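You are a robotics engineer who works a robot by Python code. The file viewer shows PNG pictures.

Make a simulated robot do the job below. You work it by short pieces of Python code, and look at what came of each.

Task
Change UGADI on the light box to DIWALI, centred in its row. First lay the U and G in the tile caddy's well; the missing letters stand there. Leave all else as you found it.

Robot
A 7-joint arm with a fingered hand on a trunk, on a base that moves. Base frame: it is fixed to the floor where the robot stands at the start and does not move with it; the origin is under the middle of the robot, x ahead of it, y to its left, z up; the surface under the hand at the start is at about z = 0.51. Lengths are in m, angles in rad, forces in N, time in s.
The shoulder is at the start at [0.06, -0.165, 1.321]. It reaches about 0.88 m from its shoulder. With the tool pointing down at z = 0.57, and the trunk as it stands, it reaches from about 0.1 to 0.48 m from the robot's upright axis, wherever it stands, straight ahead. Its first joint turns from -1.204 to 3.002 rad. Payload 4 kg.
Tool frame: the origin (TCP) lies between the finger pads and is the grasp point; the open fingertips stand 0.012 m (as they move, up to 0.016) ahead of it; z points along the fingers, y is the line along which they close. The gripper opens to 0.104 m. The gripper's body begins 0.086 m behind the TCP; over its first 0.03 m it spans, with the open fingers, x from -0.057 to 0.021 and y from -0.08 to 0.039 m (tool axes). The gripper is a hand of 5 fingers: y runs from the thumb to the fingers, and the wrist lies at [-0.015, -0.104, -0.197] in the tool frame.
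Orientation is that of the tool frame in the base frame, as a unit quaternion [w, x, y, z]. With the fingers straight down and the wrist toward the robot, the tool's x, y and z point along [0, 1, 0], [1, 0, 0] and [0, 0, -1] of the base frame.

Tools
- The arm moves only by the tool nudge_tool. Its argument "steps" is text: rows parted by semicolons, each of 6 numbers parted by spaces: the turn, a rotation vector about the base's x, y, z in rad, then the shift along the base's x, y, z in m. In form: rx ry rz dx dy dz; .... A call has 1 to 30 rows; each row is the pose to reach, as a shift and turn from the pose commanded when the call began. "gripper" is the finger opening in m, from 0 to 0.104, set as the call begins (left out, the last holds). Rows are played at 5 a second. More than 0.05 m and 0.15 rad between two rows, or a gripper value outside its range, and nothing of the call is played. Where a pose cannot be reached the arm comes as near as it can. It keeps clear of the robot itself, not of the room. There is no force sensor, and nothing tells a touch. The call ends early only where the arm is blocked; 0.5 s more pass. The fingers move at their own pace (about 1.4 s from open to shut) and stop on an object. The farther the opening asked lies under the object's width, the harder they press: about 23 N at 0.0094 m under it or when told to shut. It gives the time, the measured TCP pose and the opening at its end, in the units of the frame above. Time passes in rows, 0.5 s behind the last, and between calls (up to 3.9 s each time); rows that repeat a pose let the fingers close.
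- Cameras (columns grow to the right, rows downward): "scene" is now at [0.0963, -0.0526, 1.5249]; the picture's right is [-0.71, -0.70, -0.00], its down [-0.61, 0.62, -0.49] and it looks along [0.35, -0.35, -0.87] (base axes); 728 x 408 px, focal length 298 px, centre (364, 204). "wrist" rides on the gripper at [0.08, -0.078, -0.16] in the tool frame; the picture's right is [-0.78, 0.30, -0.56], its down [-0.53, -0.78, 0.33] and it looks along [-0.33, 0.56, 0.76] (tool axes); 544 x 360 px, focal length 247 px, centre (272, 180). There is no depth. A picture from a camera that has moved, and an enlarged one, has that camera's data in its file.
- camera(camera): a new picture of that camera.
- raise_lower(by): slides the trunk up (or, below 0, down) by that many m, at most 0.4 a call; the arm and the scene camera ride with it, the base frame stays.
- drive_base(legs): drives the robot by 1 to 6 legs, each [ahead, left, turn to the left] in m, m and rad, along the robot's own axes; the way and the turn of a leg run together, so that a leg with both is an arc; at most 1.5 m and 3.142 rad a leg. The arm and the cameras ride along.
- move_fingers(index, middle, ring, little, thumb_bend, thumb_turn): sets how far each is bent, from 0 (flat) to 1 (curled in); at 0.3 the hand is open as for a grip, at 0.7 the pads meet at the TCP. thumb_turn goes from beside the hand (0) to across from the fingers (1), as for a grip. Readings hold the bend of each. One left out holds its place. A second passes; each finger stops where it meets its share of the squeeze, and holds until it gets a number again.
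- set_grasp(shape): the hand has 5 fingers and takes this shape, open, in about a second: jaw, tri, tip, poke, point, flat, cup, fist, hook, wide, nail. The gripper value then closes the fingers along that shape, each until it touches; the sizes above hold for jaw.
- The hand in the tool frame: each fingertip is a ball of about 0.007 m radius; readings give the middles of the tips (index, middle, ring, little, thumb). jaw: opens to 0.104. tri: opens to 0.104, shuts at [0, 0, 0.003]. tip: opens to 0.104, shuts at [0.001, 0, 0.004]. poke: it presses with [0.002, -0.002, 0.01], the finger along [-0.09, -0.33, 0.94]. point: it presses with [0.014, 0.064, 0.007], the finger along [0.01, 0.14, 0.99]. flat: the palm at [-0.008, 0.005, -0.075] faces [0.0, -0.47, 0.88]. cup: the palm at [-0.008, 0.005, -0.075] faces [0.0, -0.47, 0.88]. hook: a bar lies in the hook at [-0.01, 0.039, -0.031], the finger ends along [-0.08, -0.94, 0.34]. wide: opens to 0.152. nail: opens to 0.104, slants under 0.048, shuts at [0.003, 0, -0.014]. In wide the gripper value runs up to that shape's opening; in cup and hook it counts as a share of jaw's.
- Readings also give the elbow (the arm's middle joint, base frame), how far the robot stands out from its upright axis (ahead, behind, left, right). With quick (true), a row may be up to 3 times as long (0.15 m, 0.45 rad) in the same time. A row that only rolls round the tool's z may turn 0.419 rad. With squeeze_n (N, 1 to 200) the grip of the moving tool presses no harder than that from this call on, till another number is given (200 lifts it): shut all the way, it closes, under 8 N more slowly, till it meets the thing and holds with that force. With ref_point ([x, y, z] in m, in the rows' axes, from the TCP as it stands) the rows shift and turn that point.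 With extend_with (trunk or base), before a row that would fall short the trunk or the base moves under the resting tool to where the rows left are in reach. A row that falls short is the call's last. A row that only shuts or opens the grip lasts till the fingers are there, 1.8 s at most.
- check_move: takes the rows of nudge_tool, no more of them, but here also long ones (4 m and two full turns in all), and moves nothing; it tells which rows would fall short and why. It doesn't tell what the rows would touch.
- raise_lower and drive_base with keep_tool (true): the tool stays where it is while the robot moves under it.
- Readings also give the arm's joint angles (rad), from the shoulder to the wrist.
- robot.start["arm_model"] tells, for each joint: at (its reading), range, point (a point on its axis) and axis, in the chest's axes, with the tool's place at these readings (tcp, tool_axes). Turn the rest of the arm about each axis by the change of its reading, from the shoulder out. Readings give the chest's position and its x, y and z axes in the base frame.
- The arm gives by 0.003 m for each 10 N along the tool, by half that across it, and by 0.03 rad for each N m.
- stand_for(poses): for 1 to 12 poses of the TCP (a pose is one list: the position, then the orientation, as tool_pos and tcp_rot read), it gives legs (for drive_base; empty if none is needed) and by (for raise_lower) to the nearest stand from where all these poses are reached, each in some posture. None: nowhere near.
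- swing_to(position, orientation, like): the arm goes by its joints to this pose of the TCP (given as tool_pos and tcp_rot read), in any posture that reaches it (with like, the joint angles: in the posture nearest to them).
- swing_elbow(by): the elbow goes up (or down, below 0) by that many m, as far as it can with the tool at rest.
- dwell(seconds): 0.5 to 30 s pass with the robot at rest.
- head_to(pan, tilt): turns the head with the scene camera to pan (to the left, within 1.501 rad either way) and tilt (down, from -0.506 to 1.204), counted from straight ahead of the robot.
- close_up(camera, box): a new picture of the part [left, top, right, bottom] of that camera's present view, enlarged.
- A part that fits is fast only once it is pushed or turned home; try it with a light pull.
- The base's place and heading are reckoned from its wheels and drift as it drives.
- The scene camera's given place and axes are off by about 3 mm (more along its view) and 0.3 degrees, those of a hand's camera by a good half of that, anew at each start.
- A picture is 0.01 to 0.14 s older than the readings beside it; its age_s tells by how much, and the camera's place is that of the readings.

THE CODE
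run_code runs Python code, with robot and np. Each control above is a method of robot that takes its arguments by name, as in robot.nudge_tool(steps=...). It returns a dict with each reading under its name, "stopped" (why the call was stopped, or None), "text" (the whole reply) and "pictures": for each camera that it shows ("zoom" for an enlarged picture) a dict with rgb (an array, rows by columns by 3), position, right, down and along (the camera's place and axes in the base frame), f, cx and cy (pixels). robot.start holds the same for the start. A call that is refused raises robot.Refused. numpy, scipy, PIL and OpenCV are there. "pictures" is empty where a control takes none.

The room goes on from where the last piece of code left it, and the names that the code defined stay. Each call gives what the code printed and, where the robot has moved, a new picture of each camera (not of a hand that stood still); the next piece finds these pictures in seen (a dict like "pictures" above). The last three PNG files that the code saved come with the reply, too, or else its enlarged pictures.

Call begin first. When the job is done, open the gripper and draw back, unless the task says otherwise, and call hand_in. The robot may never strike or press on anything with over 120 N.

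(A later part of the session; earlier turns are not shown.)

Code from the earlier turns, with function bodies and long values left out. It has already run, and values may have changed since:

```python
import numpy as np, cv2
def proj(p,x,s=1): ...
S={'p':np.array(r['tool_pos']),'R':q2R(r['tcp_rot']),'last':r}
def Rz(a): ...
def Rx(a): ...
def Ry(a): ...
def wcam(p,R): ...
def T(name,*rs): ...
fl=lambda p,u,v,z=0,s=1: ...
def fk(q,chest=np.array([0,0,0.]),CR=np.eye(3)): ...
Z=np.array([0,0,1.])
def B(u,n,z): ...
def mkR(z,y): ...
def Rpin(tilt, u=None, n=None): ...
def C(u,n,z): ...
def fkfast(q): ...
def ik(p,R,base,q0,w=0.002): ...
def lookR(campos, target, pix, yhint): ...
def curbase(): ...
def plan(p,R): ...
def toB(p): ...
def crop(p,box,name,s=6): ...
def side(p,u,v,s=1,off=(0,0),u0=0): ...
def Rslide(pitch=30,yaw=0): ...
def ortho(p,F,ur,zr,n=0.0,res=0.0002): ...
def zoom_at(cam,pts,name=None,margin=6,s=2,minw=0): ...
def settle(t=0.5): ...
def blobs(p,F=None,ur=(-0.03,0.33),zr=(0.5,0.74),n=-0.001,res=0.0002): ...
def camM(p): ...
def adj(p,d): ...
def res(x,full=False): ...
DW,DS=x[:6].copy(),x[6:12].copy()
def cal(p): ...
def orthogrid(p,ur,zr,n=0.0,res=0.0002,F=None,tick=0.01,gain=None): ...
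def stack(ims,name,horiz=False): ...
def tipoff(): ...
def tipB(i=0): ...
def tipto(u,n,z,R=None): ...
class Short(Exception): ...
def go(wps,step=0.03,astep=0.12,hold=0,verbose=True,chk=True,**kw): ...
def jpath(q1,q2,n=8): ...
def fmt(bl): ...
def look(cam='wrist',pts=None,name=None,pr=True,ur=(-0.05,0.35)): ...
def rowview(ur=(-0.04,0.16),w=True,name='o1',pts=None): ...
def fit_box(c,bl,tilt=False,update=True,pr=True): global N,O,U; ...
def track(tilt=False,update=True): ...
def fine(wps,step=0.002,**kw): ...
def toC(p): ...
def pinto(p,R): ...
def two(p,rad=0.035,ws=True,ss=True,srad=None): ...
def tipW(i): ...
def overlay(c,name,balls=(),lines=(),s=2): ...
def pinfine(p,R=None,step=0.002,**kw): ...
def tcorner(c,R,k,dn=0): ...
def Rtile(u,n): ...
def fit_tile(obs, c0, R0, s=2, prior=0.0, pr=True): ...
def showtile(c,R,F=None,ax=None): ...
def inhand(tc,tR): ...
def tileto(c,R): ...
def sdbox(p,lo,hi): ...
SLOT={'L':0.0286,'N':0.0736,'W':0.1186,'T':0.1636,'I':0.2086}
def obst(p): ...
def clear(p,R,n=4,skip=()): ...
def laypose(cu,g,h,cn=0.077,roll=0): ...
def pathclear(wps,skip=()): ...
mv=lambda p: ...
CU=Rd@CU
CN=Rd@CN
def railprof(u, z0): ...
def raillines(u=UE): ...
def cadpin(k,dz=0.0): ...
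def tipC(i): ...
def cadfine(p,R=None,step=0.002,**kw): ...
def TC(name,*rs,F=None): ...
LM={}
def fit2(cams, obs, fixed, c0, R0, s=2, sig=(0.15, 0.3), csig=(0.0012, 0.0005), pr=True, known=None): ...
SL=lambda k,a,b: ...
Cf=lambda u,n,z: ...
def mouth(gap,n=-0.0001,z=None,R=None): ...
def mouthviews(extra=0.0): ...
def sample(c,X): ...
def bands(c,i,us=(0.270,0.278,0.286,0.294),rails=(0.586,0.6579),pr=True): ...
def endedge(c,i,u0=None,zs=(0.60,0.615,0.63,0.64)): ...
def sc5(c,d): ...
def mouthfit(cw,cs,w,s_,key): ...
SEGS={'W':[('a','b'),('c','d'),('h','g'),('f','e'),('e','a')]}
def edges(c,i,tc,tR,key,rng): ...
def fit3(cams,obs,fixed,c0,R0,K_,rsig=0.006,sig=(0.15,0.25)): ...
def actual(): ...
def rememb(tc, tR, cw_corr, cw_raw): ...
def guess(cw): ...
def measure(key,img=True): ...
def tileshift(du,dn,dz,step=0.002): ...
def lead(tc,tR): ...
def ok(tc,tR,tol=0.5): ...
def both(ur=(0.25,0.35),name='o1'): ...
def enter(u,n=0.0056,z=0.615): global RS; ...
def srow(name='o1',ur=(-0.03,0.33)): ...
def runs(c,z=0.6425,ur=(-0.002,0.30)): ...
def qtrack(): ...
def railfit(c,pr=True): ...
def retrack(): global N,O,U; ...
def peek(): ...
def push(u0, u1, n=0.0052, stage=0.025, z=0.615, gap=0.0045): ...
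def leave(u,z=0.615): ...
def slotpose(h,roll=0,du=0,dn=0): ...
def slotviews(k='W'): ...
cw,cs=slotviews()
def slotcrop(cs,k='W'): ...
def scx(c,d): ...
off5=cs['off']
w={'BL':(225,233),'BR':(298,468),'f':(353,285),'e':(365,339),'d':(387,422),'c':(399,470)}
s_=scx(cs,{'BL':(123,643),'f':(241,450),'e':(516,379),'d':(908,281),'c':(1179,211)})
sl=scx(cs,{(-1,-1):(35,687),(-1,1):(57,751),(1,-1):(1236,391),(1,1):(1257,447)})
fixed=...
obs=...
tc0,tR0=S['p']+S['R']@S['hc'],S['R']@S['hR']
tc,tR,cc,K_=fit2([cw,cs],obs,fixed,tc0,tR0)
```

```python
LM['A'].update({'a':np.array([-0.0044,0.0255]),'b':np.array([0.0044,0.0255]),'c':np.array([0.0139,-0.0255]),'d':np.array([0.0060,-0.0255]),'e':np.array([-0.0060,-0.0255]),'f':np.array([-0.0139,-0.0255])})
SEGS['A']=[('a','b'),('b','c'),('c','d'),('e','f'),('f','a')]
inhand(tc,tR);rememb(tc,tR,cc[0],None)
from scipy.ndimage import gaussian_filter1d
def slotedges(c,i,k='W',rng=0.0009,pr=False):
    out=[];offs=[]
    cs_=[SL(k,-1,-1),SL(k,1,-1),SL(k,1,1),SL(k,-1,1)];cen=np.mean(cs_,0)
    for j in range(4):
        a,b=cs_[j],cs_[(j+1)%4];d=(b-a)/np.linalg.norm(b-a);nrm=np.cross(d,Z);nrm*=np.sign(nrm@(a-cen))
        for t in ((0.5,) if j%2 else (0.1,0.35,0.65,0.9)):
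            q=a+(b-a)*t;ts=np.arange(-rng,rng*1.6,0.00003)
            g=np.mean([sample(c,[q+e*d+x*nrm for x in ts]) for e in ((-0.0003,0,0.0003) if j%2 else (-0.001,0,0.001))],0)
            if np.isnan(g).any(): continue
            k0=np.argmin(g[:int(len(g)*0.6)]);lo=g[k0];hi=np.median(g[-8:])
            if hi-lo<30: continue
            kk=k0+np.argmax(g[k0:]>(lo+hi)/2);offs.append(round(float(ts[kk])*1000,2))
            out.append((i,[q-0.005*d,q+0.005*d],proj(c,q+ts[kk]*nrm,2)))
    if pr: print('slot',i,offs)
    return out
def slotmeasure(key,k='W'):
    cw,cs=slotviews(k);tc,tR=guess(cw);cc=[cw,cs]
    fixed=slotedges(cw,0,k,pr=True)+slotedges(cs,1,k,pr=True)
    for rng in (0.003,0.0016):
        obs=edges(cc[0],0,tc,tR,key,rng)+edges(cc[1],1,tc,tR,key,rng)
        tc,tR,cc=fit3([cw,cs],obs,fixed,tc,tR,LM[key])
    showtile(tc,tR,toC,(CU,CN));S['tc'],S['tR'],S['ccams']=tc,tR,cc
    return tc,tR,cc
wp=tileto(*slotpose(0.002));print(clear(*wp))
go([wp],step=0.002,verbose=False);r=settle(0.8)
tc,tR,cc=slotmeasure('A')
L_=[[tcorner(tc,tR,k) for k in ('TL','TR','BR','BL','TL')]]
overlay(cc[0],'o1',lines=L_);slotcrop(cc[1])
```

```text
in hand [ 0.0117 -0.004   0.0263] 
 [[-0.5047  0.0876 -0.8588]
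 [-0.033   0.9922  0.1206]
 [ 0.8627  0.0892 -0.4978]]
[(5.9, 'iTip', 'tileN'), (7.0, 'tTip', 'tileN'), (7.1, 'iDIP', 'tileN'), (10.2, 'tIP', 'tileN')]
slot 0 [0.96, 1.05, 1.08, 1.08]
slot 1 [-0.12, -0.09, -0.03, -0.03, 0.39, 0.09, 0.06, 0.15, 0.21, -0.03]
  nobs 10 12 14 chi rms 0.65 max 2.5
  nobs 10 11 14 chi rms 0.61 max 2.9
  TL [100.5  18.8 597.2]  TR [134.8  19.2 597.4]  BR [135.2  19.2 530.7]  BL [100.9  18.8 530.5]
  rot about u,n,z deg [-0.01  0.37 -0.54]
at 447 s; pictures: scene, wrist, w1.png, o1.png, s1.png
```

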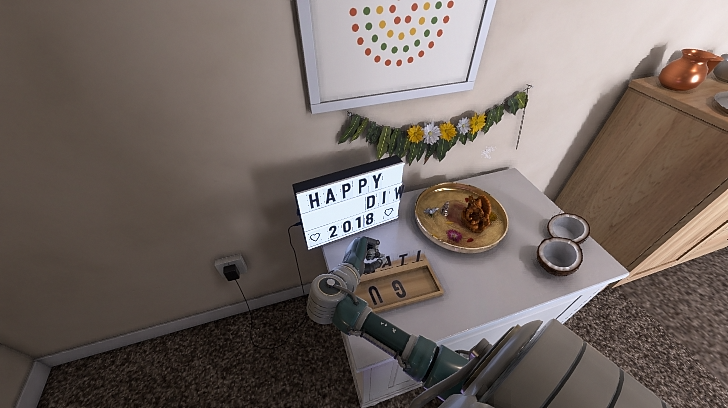

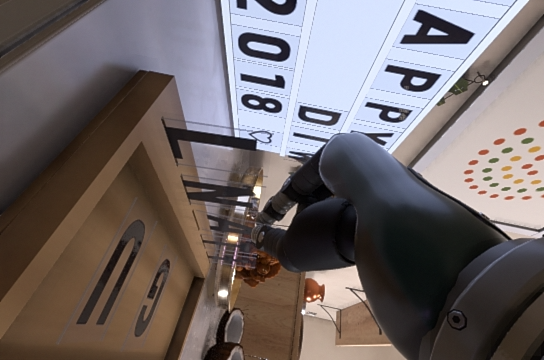

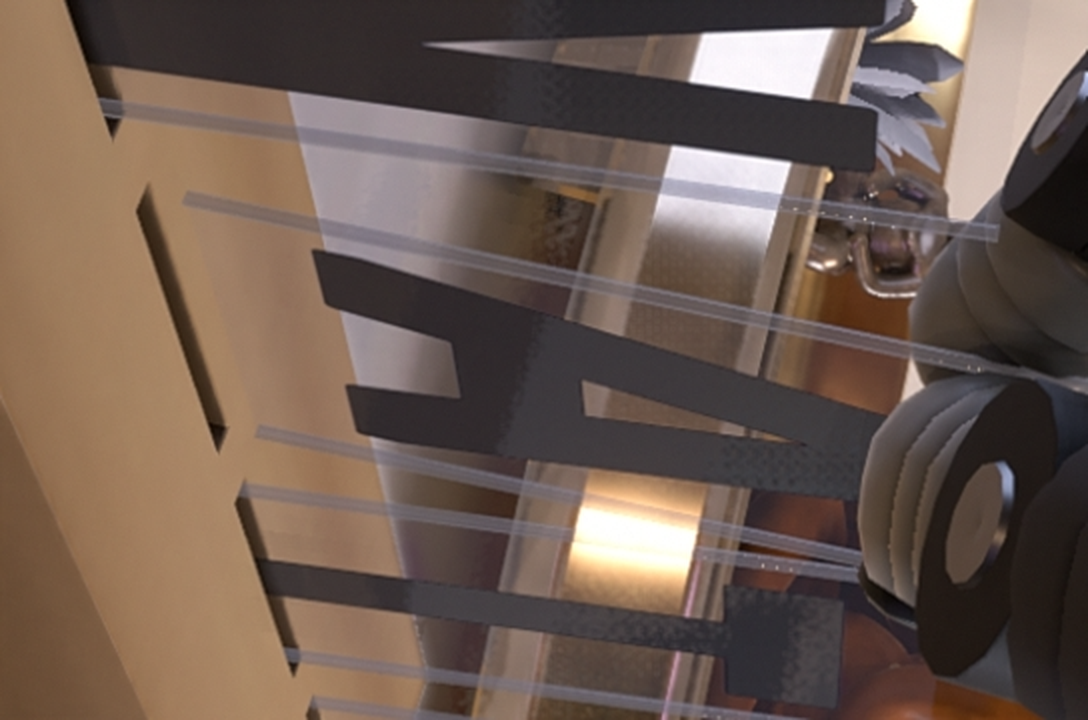

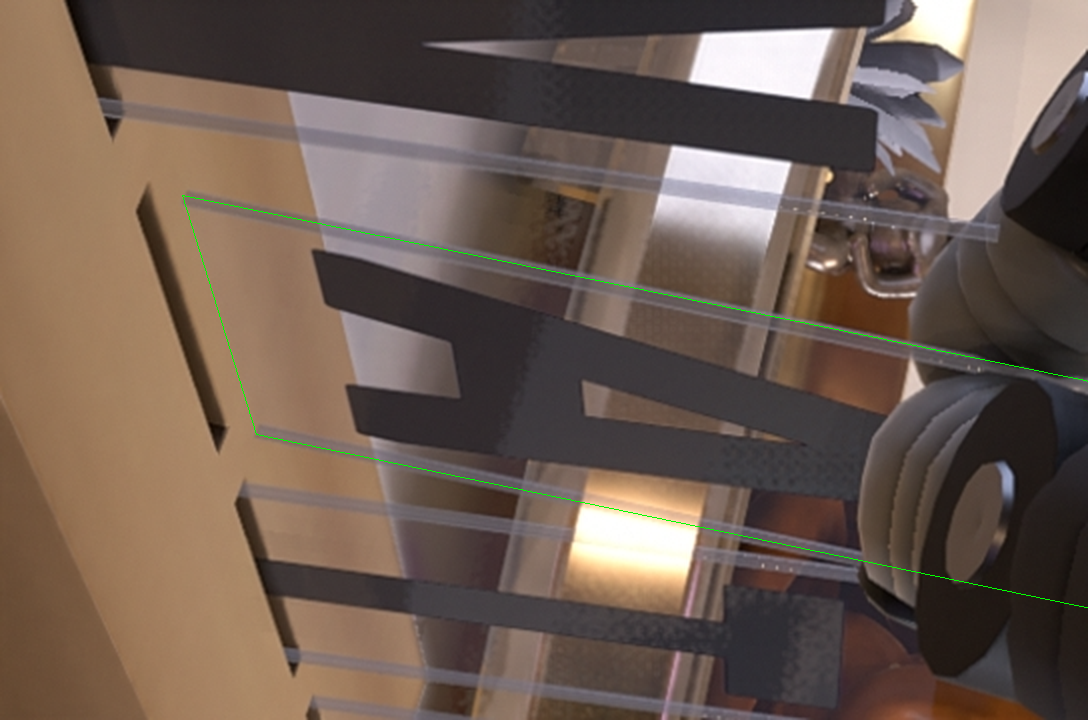

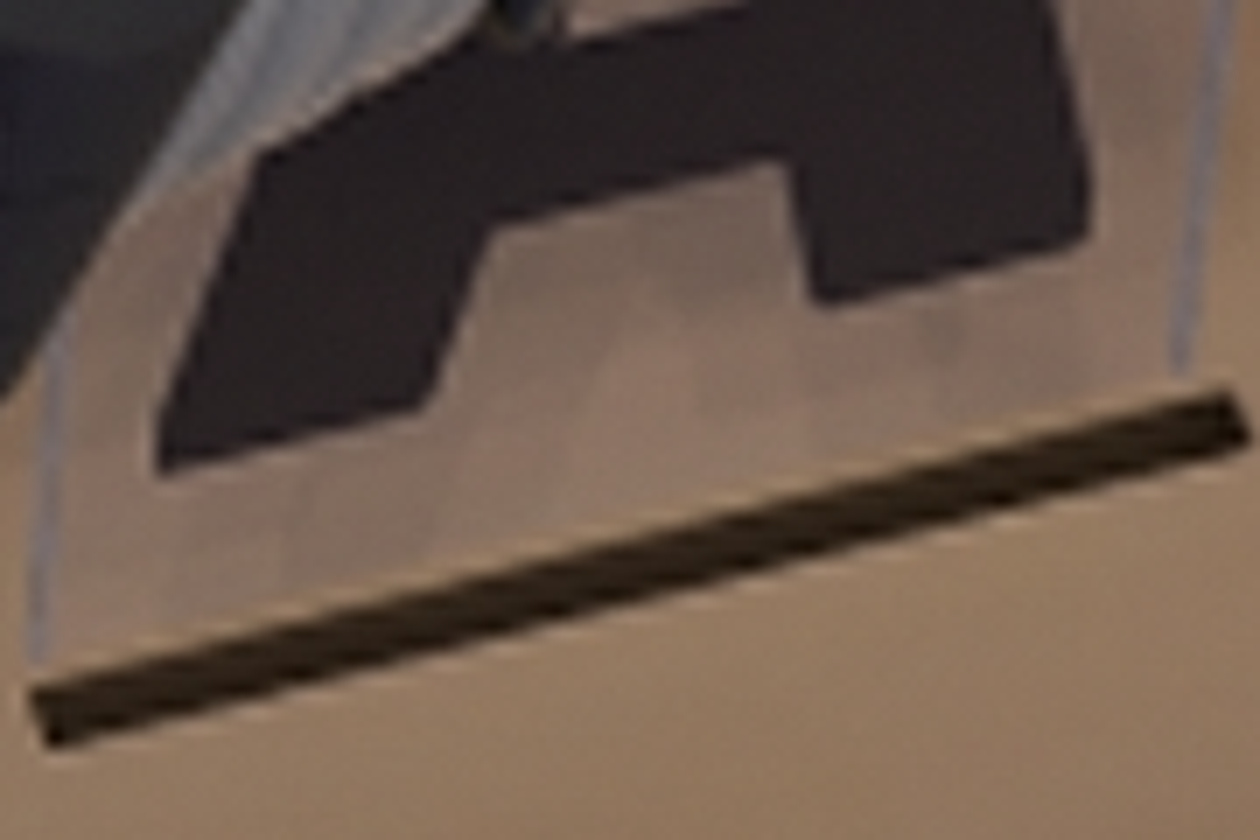

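```python
def cadshift(du,dn,dz,step=0.001):
    go([(S['p']+du*CU+dn*CN+dz*Z,None)],step=step,verbose=False);r=settle(0.7);print('errC',((toC(r['tool_pos'])-toC(S['p']))*1000).round(1))
rememb(tc,tR,cc[0],None)
cadshift(0.0007,0.0002,-0.002)
def slotmeasure(key,k='W',slot=True):
    cw,cs=slotviews(k);tc,tR=guess(cw);cc=[cw,cs]
    fixed=slotedges(cw,0,k,0.002,pr=True)+slotedges(cs,1,k,pr=True) if slot else []
    for rng in (0.003,0.0016):
        obs=edges(cc[0],0,tc,tR,key,rng)+edges(cc[1],1,tc,tR,key,rng)
        tc,tR,cc=fit3([cw,cs],obs,fixed,tc,tR,LM[key])
    showtile(tc,tR,toC,(CU,CN));S['tc'],S['tR'],S['ccams']=tc,tR,cc
    return tc,tR,cc
tc,tR,cc=slotmeasure('A')
L_=[[tcorner(tc,tR,k) for k in ('TL','TR','BR','BL','TL')],[SL('W',*k) for k in ((-1,-1),(1,-1),(1,1),(-1,1),(-1,-1))]]
overlay(cc[0],'o1',lines=L_);slotcrop(cc[1])
```

```text
errC [-0.2  0.1 -1.3]
slot 0 [2.26, 2.35, 2.35, 2.44]
slot 1 [-0.12, -0.09, -0.03, -0.0, 0.39, 0.09, 0.06, 0.15, 0.21, -0.0]
  nobs 10 10 14 chi rms 0.93 max 4.1
  nobs 10 11 14 chi rms 0.84 max 3.1
  TL [101.5  18.9 595.1]  TR [135.8  19.3 595.5]  BR [136.4  19.6 528.8]  BL [102.1  19.2 528.4]
  rot about u,n,z deg [-0.26  0.56 -0.77]
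at 448 s; pictures: scene, wrist, w1.png, o1.png, s1.png
```

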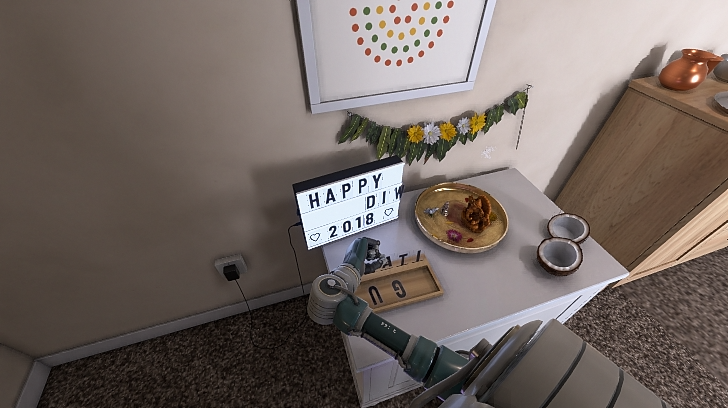

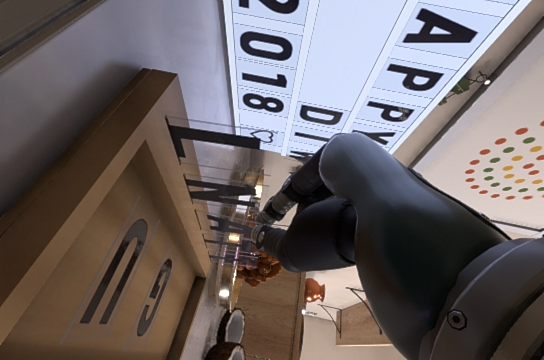

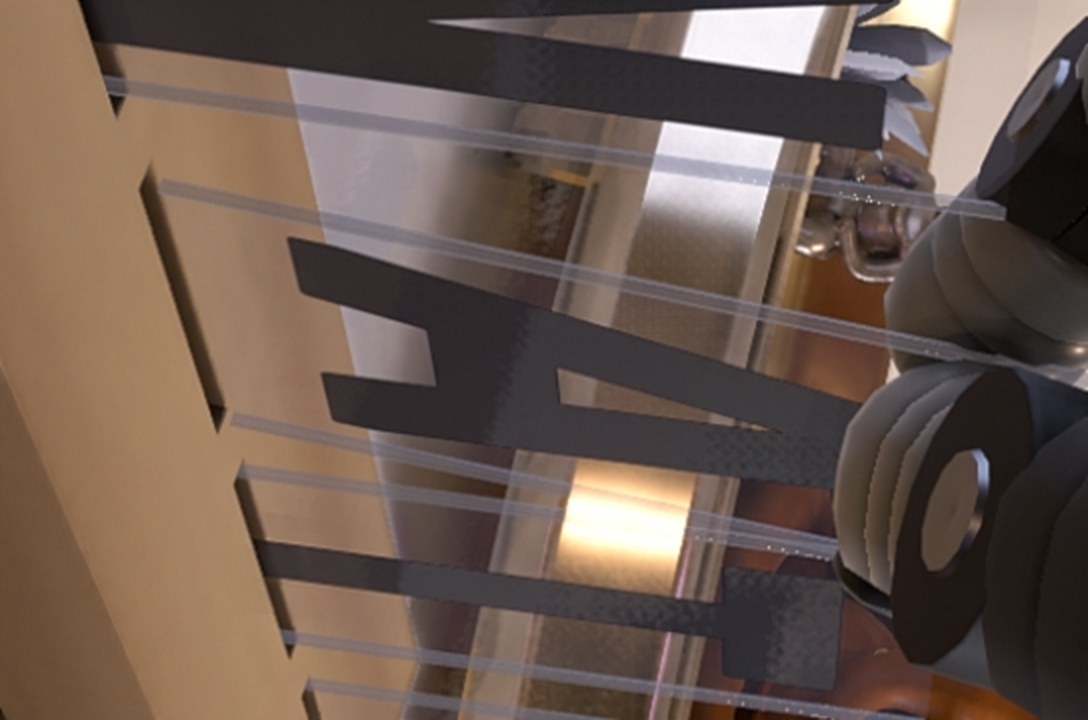

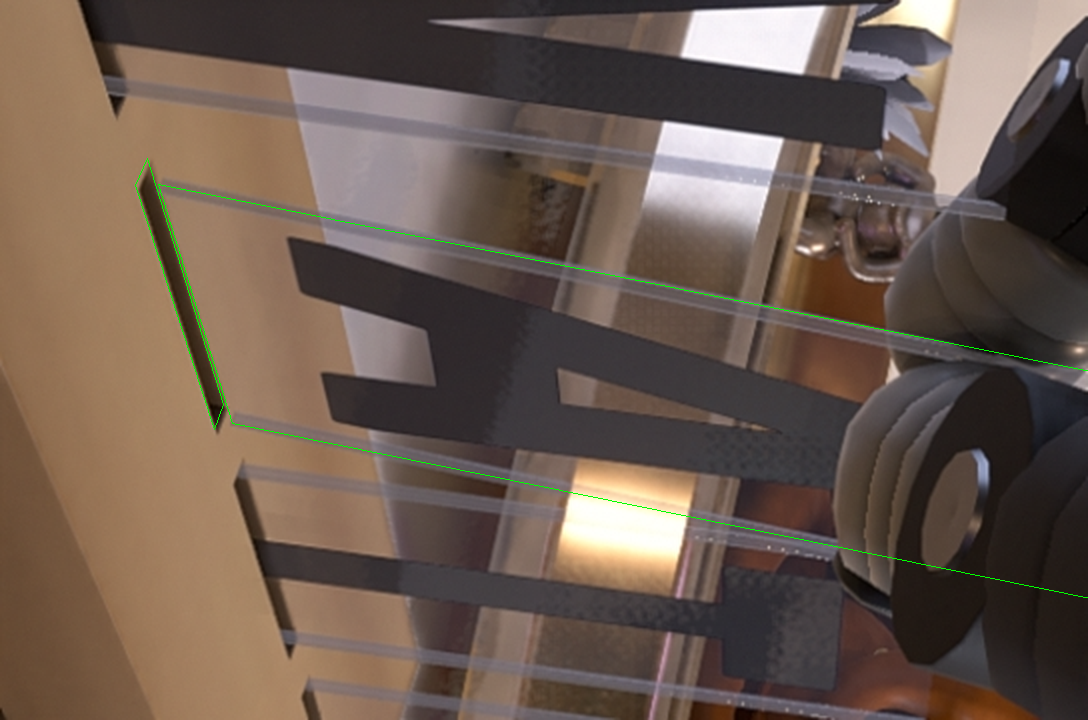

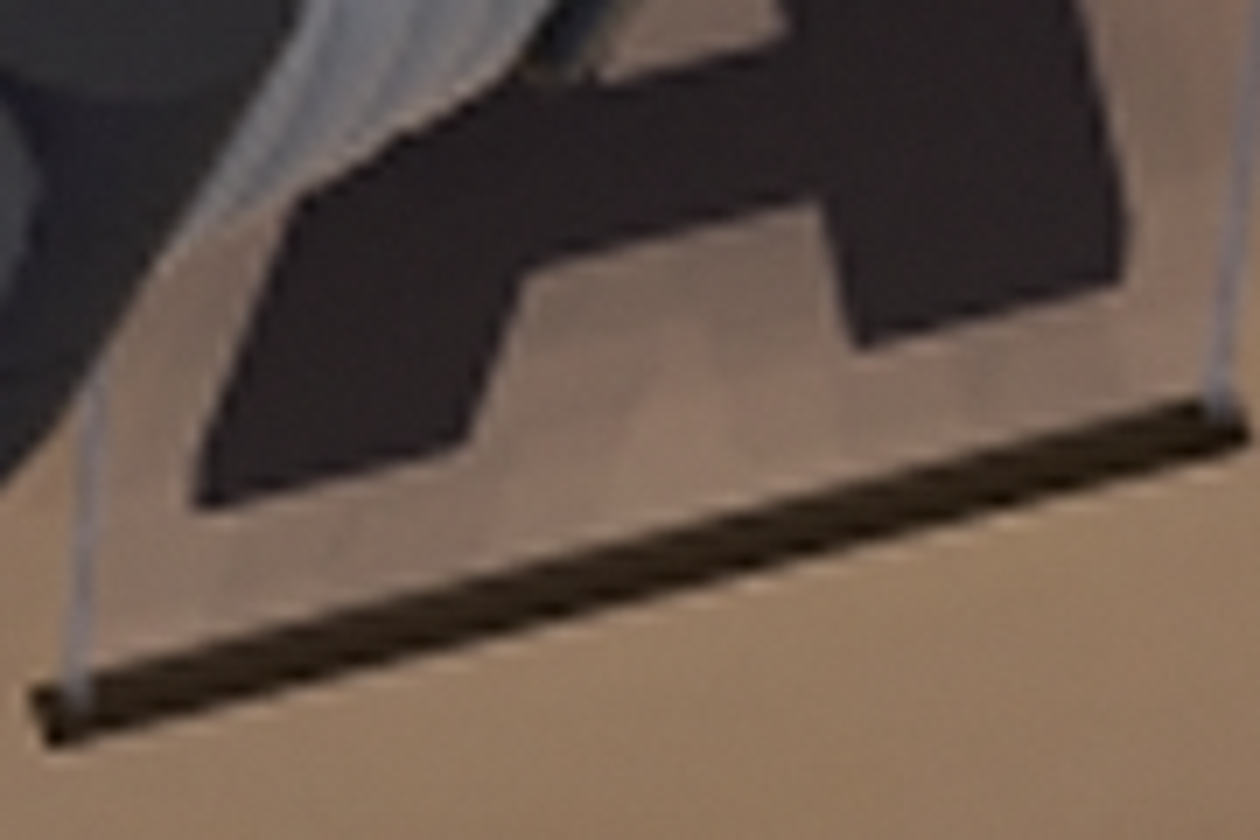

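```python
rememb(tc,tR,cc[0],None)
cadshift(-0.0003,0,-0.0025,step=0.0006)
tc,tR,cc=slotmeasure('A',slot=False)
slotcrop(cc[1])
```

```text
errC [-1.4 -0.1 -1. ]
  nobs 7 4 0 chi rms 1.35 max 3.8
  nobs 9 2 0 chi rms 0.52 max 1.1
  TL [ 99.2  19.2 593. ]  TR [133.5  19.8 593.4]  BR [134.2  20.4 526.7]  BL [ 99.9  19.8 526.3]
  rot about u,n,z deg [-0.5   0.58 -0.98]
at 450 s; pictures: scene, wrist, w1.png, s1.png
```

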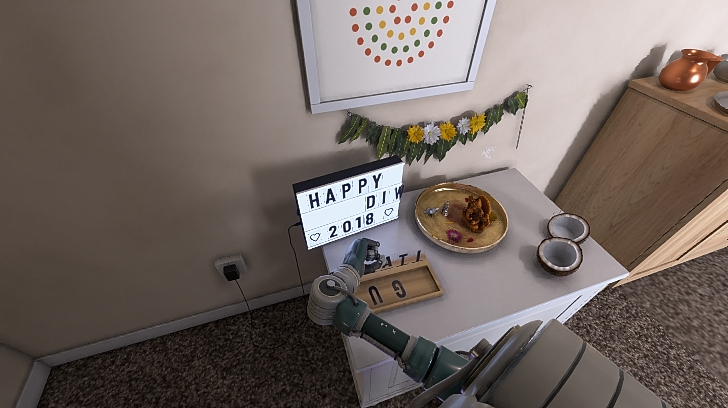

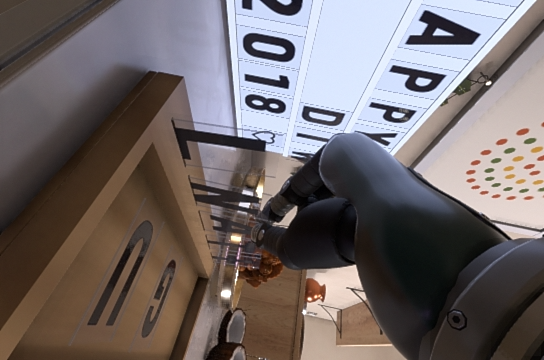

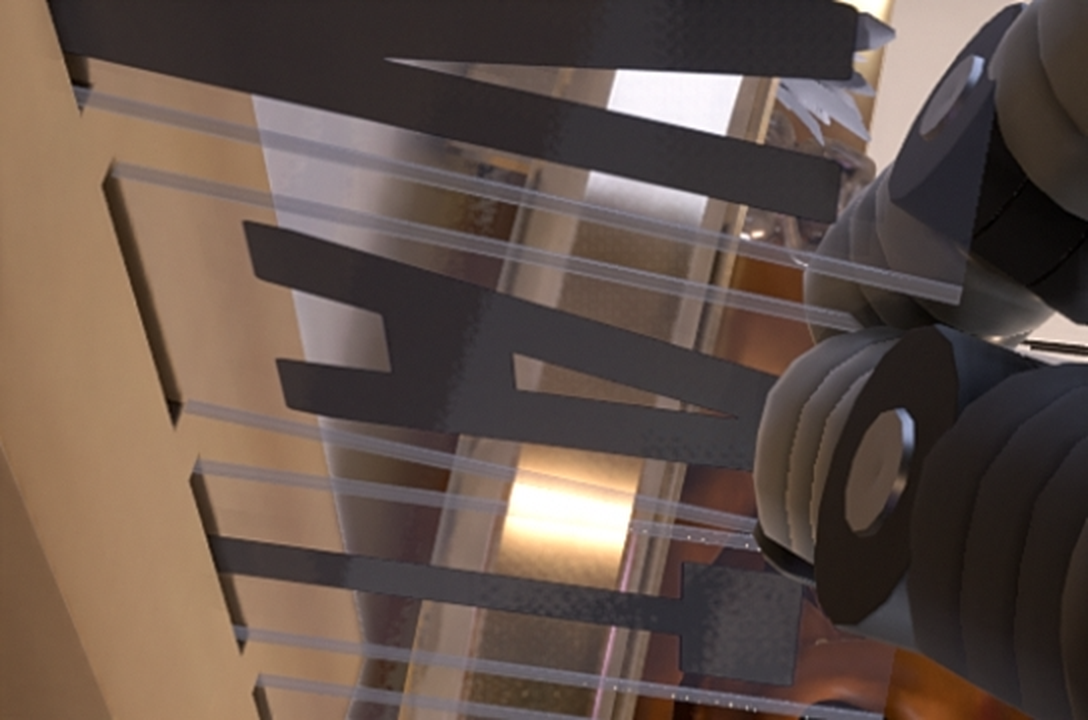

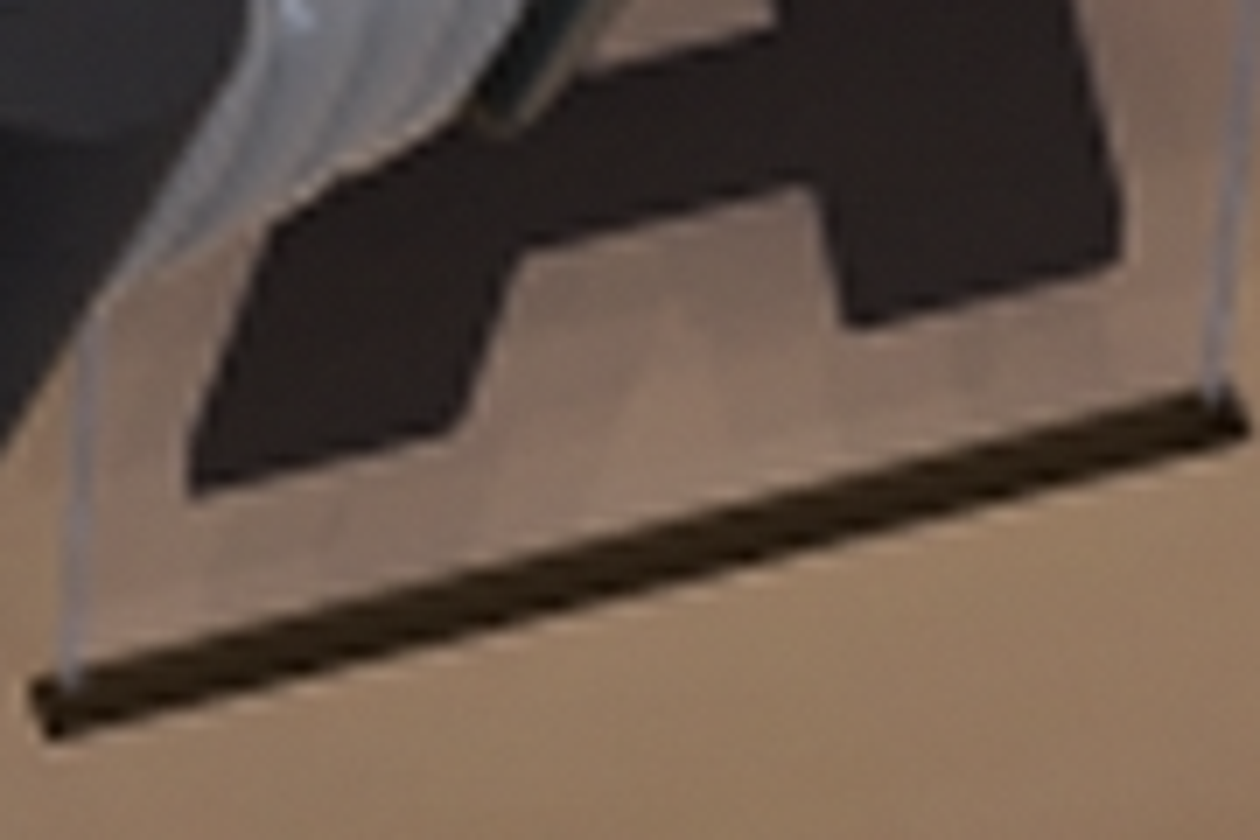

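```python
print(S['last']['text'])
cw,cs=slotviews('W')
print(slotedges(cs,1,pr=True)[:0])
crop(cw,(20,40,220,260),'o1',5)
overlay(cs,'o2',lines=[[SL('W',*k) for k in ((-1,-1),(1,-1),(1,1),(-1,1),(-1,-1))]],balls=[(tipW(0),0.007),(tipW(4),0.007)])
print(tipC(0),tipC(4))
```

```text
t: 450.4
tool_pos: [0.4168, -0.4989, 0.5811]
tcp_rot: [0.326, 0.729, 0.467, -0.381]
finger_gap: 0.0
shape: tip
bend: [0.67, 0.98, 1.0, 1.0, 0.7, 1.0]
fingertips: [[0.0022, 0.0053, 0.0048], [-0.0101, -0.0026, -0.0552], [-0.0249, -0.0046, -0.0612], [-0.0355, -0.0072, -0.0678], [0.0007, -0.0056, 0.0029]]
joint angles: [-0.028, 0.346, -0.305, 1.787, -0.918, -1.567, 0.349]
elbow: [0.0604, -0.4119, 0.6752]
trunk travel left (down, up): [-0.493, 0.417]
robot x, y, heading: [-0.0104, -0.1362, -0.001]
stands out: [0.488, 0.24, 0.24, 0.38]
chest position: [-0.0093, -0.1379, 0.9972]
chest axes: [[1.0, 0.0006, -0.001], [-0.0006, 1.0, 0.0022], [0.0011, -0.0022, 1.0]]
head pan, tilt: [-0.681, 0.78]
slot 1 [-0.06, -0.03, 0.03, 0.06, 0.39, -0.0, 0.03, 0.12, 0.15, 0.03]
[]
[103.7  12.9 577.5] [103.3  24.  578.4]
at 450 s; pictures: s1.png, o1.png, o2.png
```

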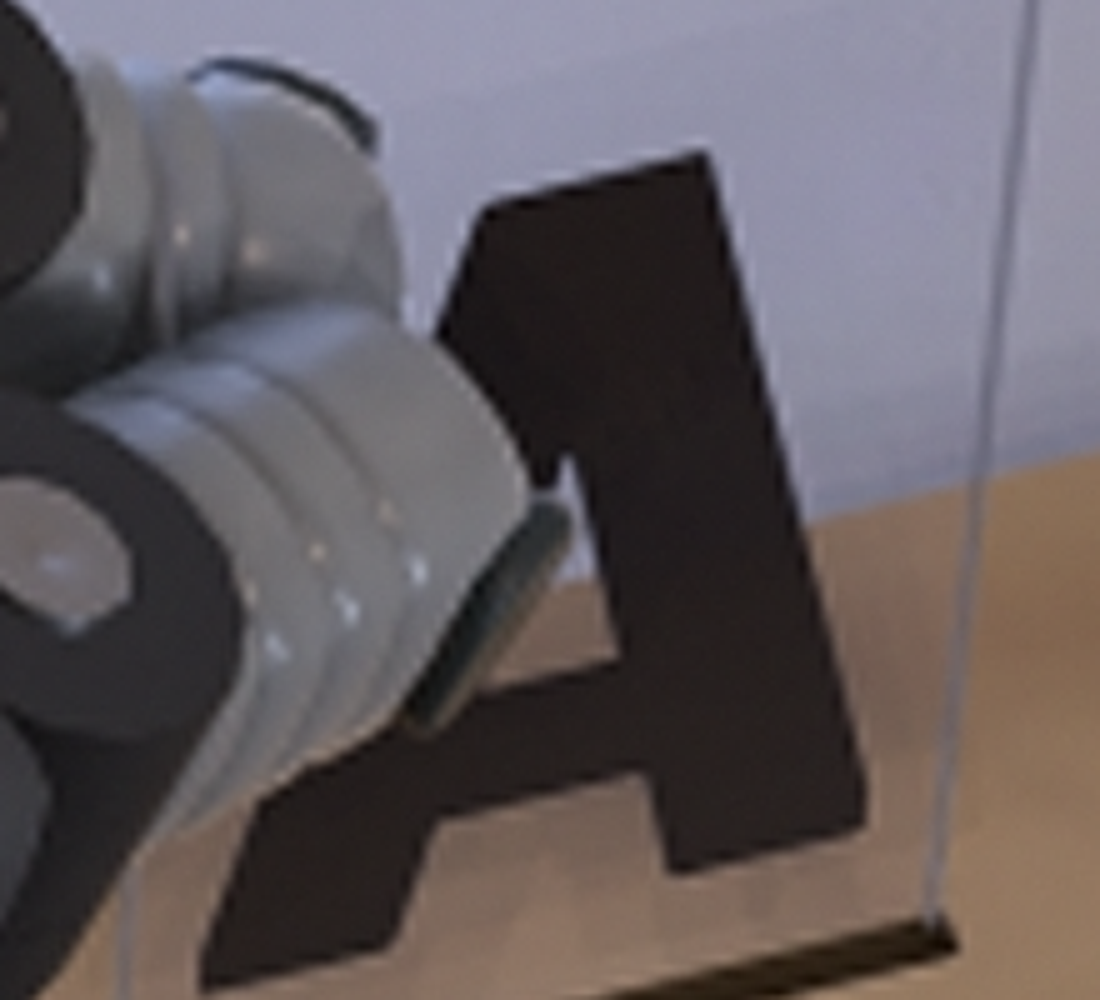

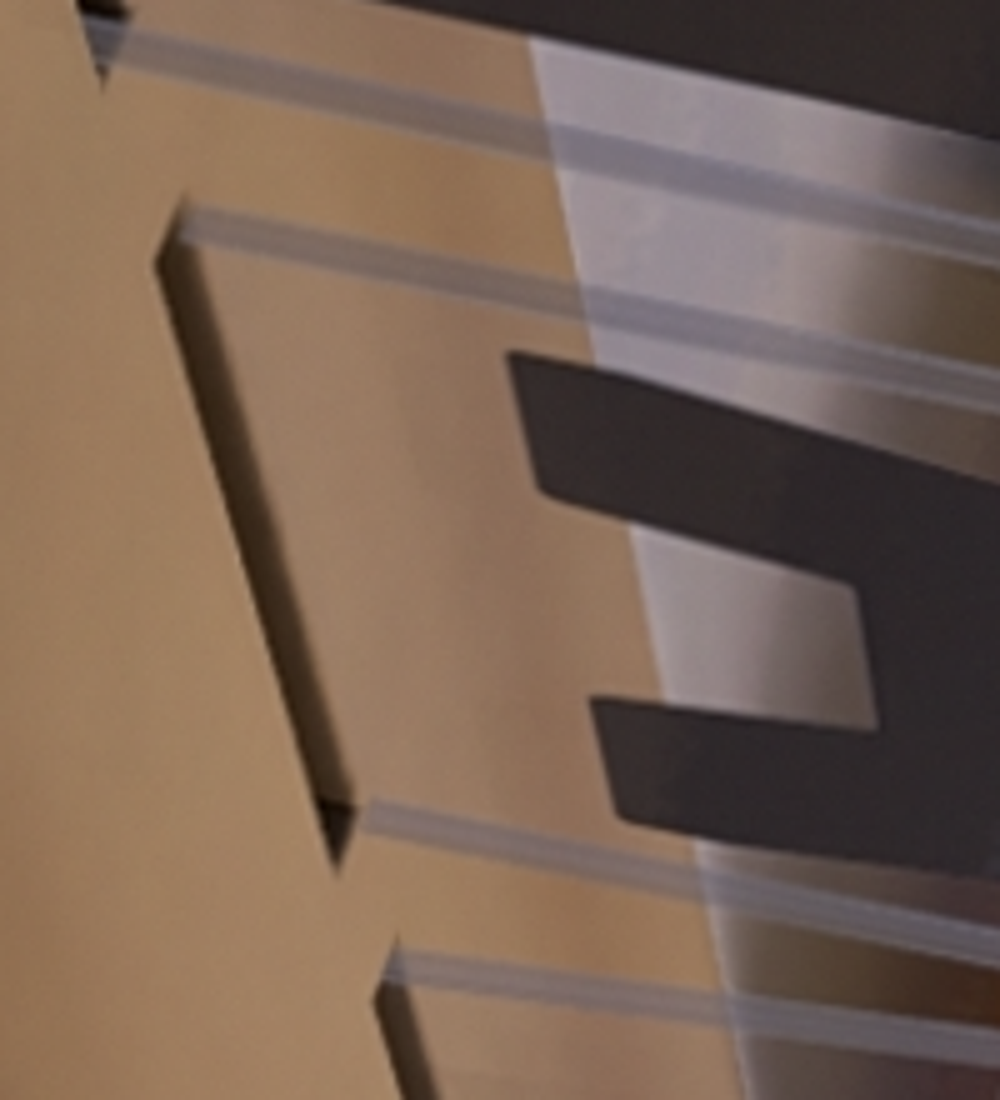

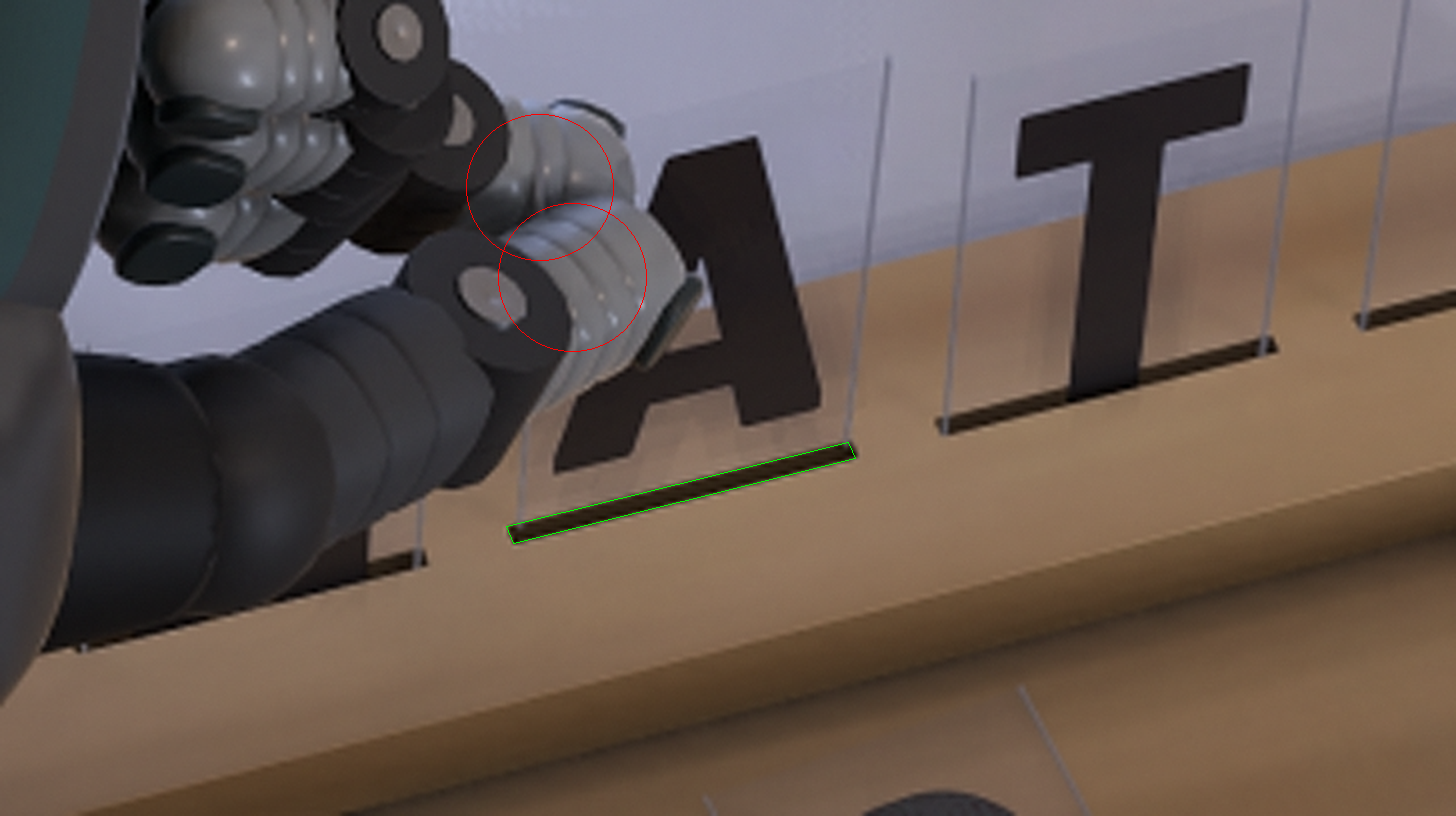

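```python
cv=lambda d,off,sc:{k:((v[0]/sc+off[0])*2,(v[1]/sc+off[1])*2) for k,v in d.items()}
w=cv({'BL':(187,222),'BR':(366,815),'f':(505,352),'e':(540,492),'d':(590,697),'c':(618,818)},(20,40),5)
wsl=cv({(-1,-1):(186,190),(-1,1):(155,262),(1,-1):(355,812),(1,1):(337,875)},(20,40),5)
s_={'BL':(521,527),'BR':(846,443),'a':(667,160),'b':(755,137),'c':(821,405),'d':(743,426),'e':(633,454),'f':(554,472),'TR':(888,57)}
fixed=[(0,SL('W',*k),v) for k,v in wsl.items()]+slotedges(cs,1)
tc,tR,cc,K_=fit2([cw,cs],[(0,k,v) for k,v in w.items()]+[(1,k,v) for k,v in s_.items()],fixed,tc,tR,known={k:v for k,v in LM['A'].items() if len(k)==1})
showtile(tc,tR,toC,(CU,CN))
print(tipC(0),tipC(4),toC(S['p'])*1000)
```

```text
chi [-0.1  0.2  0.4 -0.5 -0.3 -0.5 -0.1  0.3 -0.1 -0.1  0.4  0.4 -0.1 -0.7
  0.2 -0.3  0.2 -0.6  0.2 -0.1 -0.2  0.7  0.7  0.  -0.9  0.4  0.1  0.8
  0.   0.2 -0.1  0.9  0.4  0.3  0.4 -0.4 -0.7 -0.4  0.1  0.  -0.1 -0.2
 -0.8  0.1 -0.  -0.3 -0.4 -0.6]
cam corr [ 0.6  1.4  0.8  0.4  1.5 -0.5 -0.1  0.   0.  -0.  -0.1  0.1] sd mm [0.12 0.26 0.12] deg [0.2  0.2  0.28]
  TL [101.   18.9 594.2]  TR [135.3  18.9 594.7]  BR [136.3  18.4 528. ]  BL [102.   18.3 527.5]
  rot about u,n,z deg [ 0.48  0.91 -0.09]
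[103.7  12.9 577.5] [103.3  24.  578.4] [102.2874  18.8465 582.1035]
at 450 s; pictures: none, as the robot has not moved
```

```python
rememb(tc,tR,cc[0],None)
cadshift(0,0,0.0012,step=0.0006)
cadshift(0,0.0009,0,step=0.0005)
def slotedges_w(c,k='W'):
    # front long edge and the right end only (seen well from the wrist)
    return slotedges(c,0,k,0.002)
cw,cs=slotviews('W')
crop(cw,(20,40,220,260),'o1',5);slotcrop(cs)
print(tipC(0),tipC(4))
```

```text
errC [-1.3  0.1 -1.8]
errC [ 0.6  0.2 -1. ]
[106.4  15.1 578.9] [104.8  27.2 579. ]
at 453 s; pictures: scene, wrist, w1.png, o1.png, s1.png
```

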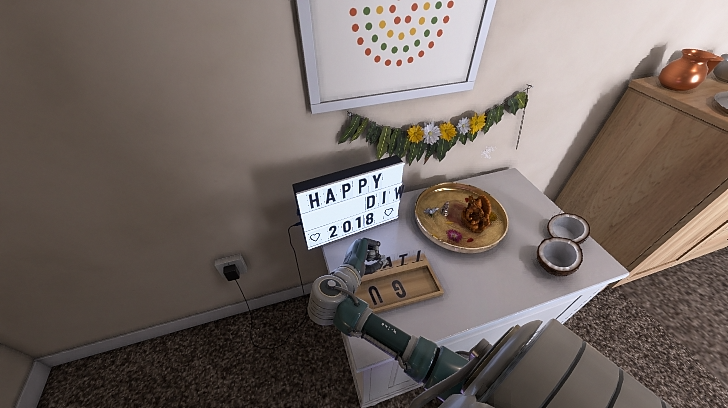

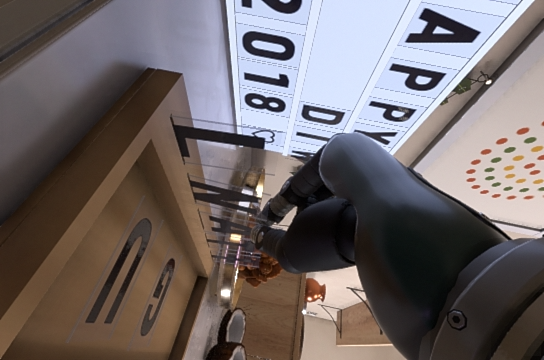

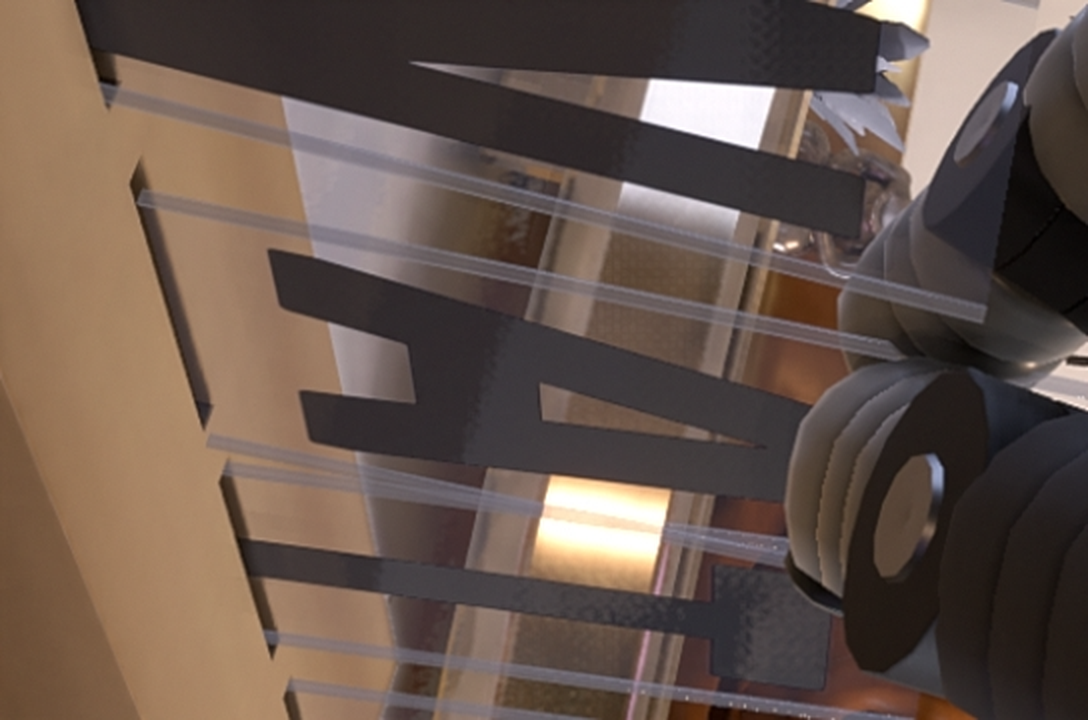

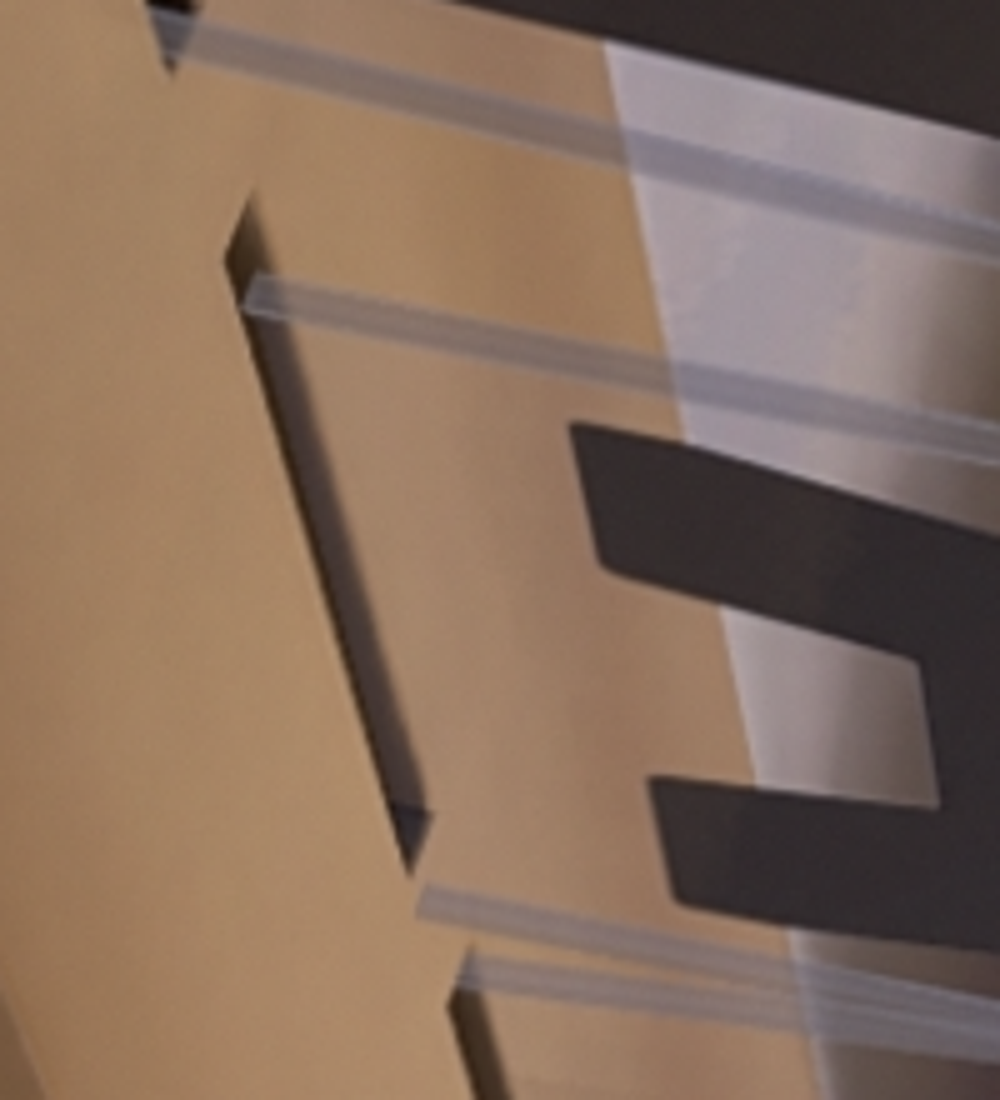

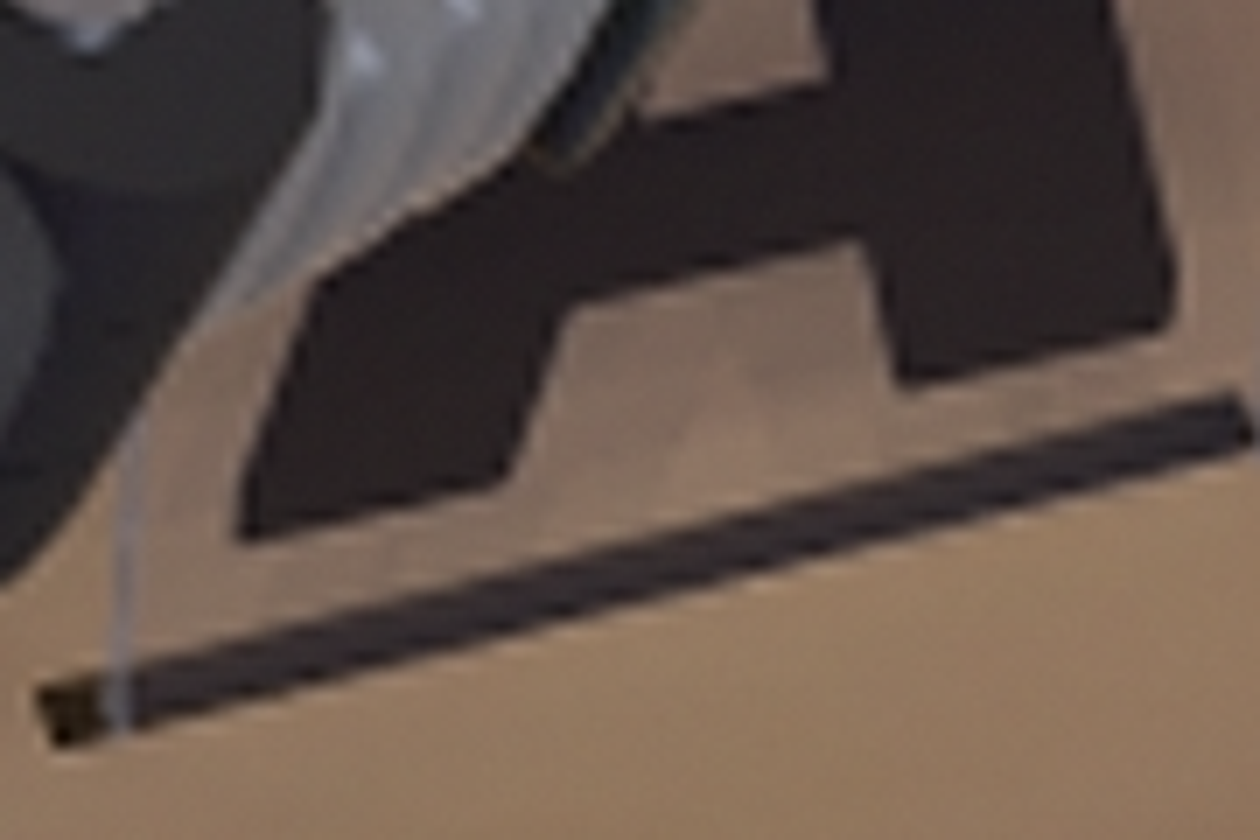

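```python
cadshift(0,0,0.005,step=0.001)
def slotfix(cw,cs,k='W'):
    return slotedges(cw,0,k,0.002)+slotedges(cs,1,k)
def slotmeasure(key,k='W',slot=True,t0=None):
    cw,cs=slotviews(k);tc,tR=guess(cw) if t0 is None else t0;cc=[cw,cs]
    fixed=slotedges(cw,0,k,0.002,pr=True)+slotedges(cs,1,k,pr=True) if slot else []
    for rng in (0.004,0.003,0.0016):
        obs=edges(cc[0],0,tc,tR,key,rng)+edges(cc[1],1,tc,tR,key,rng)
        tc,tR,cc=fit3([cw,cs],obs,fixed,tc,tR,LM[key],rsig=0.01)
    showtile(tc,tR,toC,(CU,CN));S['tc'],S['tR'],S['ccams']=tc,tR,cc
    return tc,tR,cc
tc,tR,cc=slotmeasure('A')
inhand(tc,tR);rememb(tc,tR,cc[0],None)
for roll in (7,-7):
    c_,R_=slotpose(0.002,roll);showtile(c_,R_,toC,(CU,CN));print(clear(*tileto(c_,R_)))
L_=[[tcorner(tc,tR,k) for k in ('TL','TR','BR','BL','TL')],[SL('W',*k) for k in ((-1,-1),(1,-1),(1,1),(-1,1),(-1,-1))]]
overlay(cc[0],'o1',lines=L_);overlay(cc[1],'o2',lines=L_)
```

```text
errC [ 0.1  0.3 -0.2]
slot 0 [0.64, 0.64, 0.67, 0.67, -0.86, -0.77, -0.77, -0.74, 2.47]
slot 1 [-0.12, -0.09, -0.0, -0.03, 0.33, 0.09, 0.06, 0.15, 0.21, 0.06]
  nobs 10 9 19 chi rms 2.60 max 15.3
  nobs 10 12 19 chi rms 1.12 max 5.7
  nobs 9 12 19 chi rms 0.67 max 2.4
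  TL [102.2  19.4 599.9]  TR [136.4  21.  600.5]  BR [137.6  21.  533.8]  BL [103.3  19.4 533.2]
  rot about u,n,z deg [ 0.    0.99 -2.78]
in hand [ 0.0096 -0.0036  0.0258] 
 [[-0.5231  0.0626 -0.85  ]
 [-0.0789  0.9895  0.1214]
 [ 0.8486  0.1306 -0.5126]]
  TL [105.8  19.2 600. ]  TR [139.9  19.2 595.8]  BR [131.8  19.2 529.6]  BL [ 97.7  19.2 533.8]
  rot about u,n,z deg [ 0. -7.  0.]
[(7.7, 'iTip', 'tileN'), (8.4, 'iDIP', 'tileN'), (9.7, 'tTip', 'tileN'), (12.8, 'tIP', 'tileN')]
  TL [ 97.7  19.2 595.8]  TR [131.8  19.2 600. ]  BR [139.9  19.2 533.8]  BL [105.8  19.2 529.6]
  rot about u,n,z deg [-0.  7.  0.]
[(3.1, 'iTip', 'tileN'), (4.0, 'iDIP', 'tileN'), (5.1, 'tTip', 'tileN'), (11.3, 'mPIP', 'tileN')]
at 455 s; pictures: scene, wrist, s1.png, o1.png, o2.png
```

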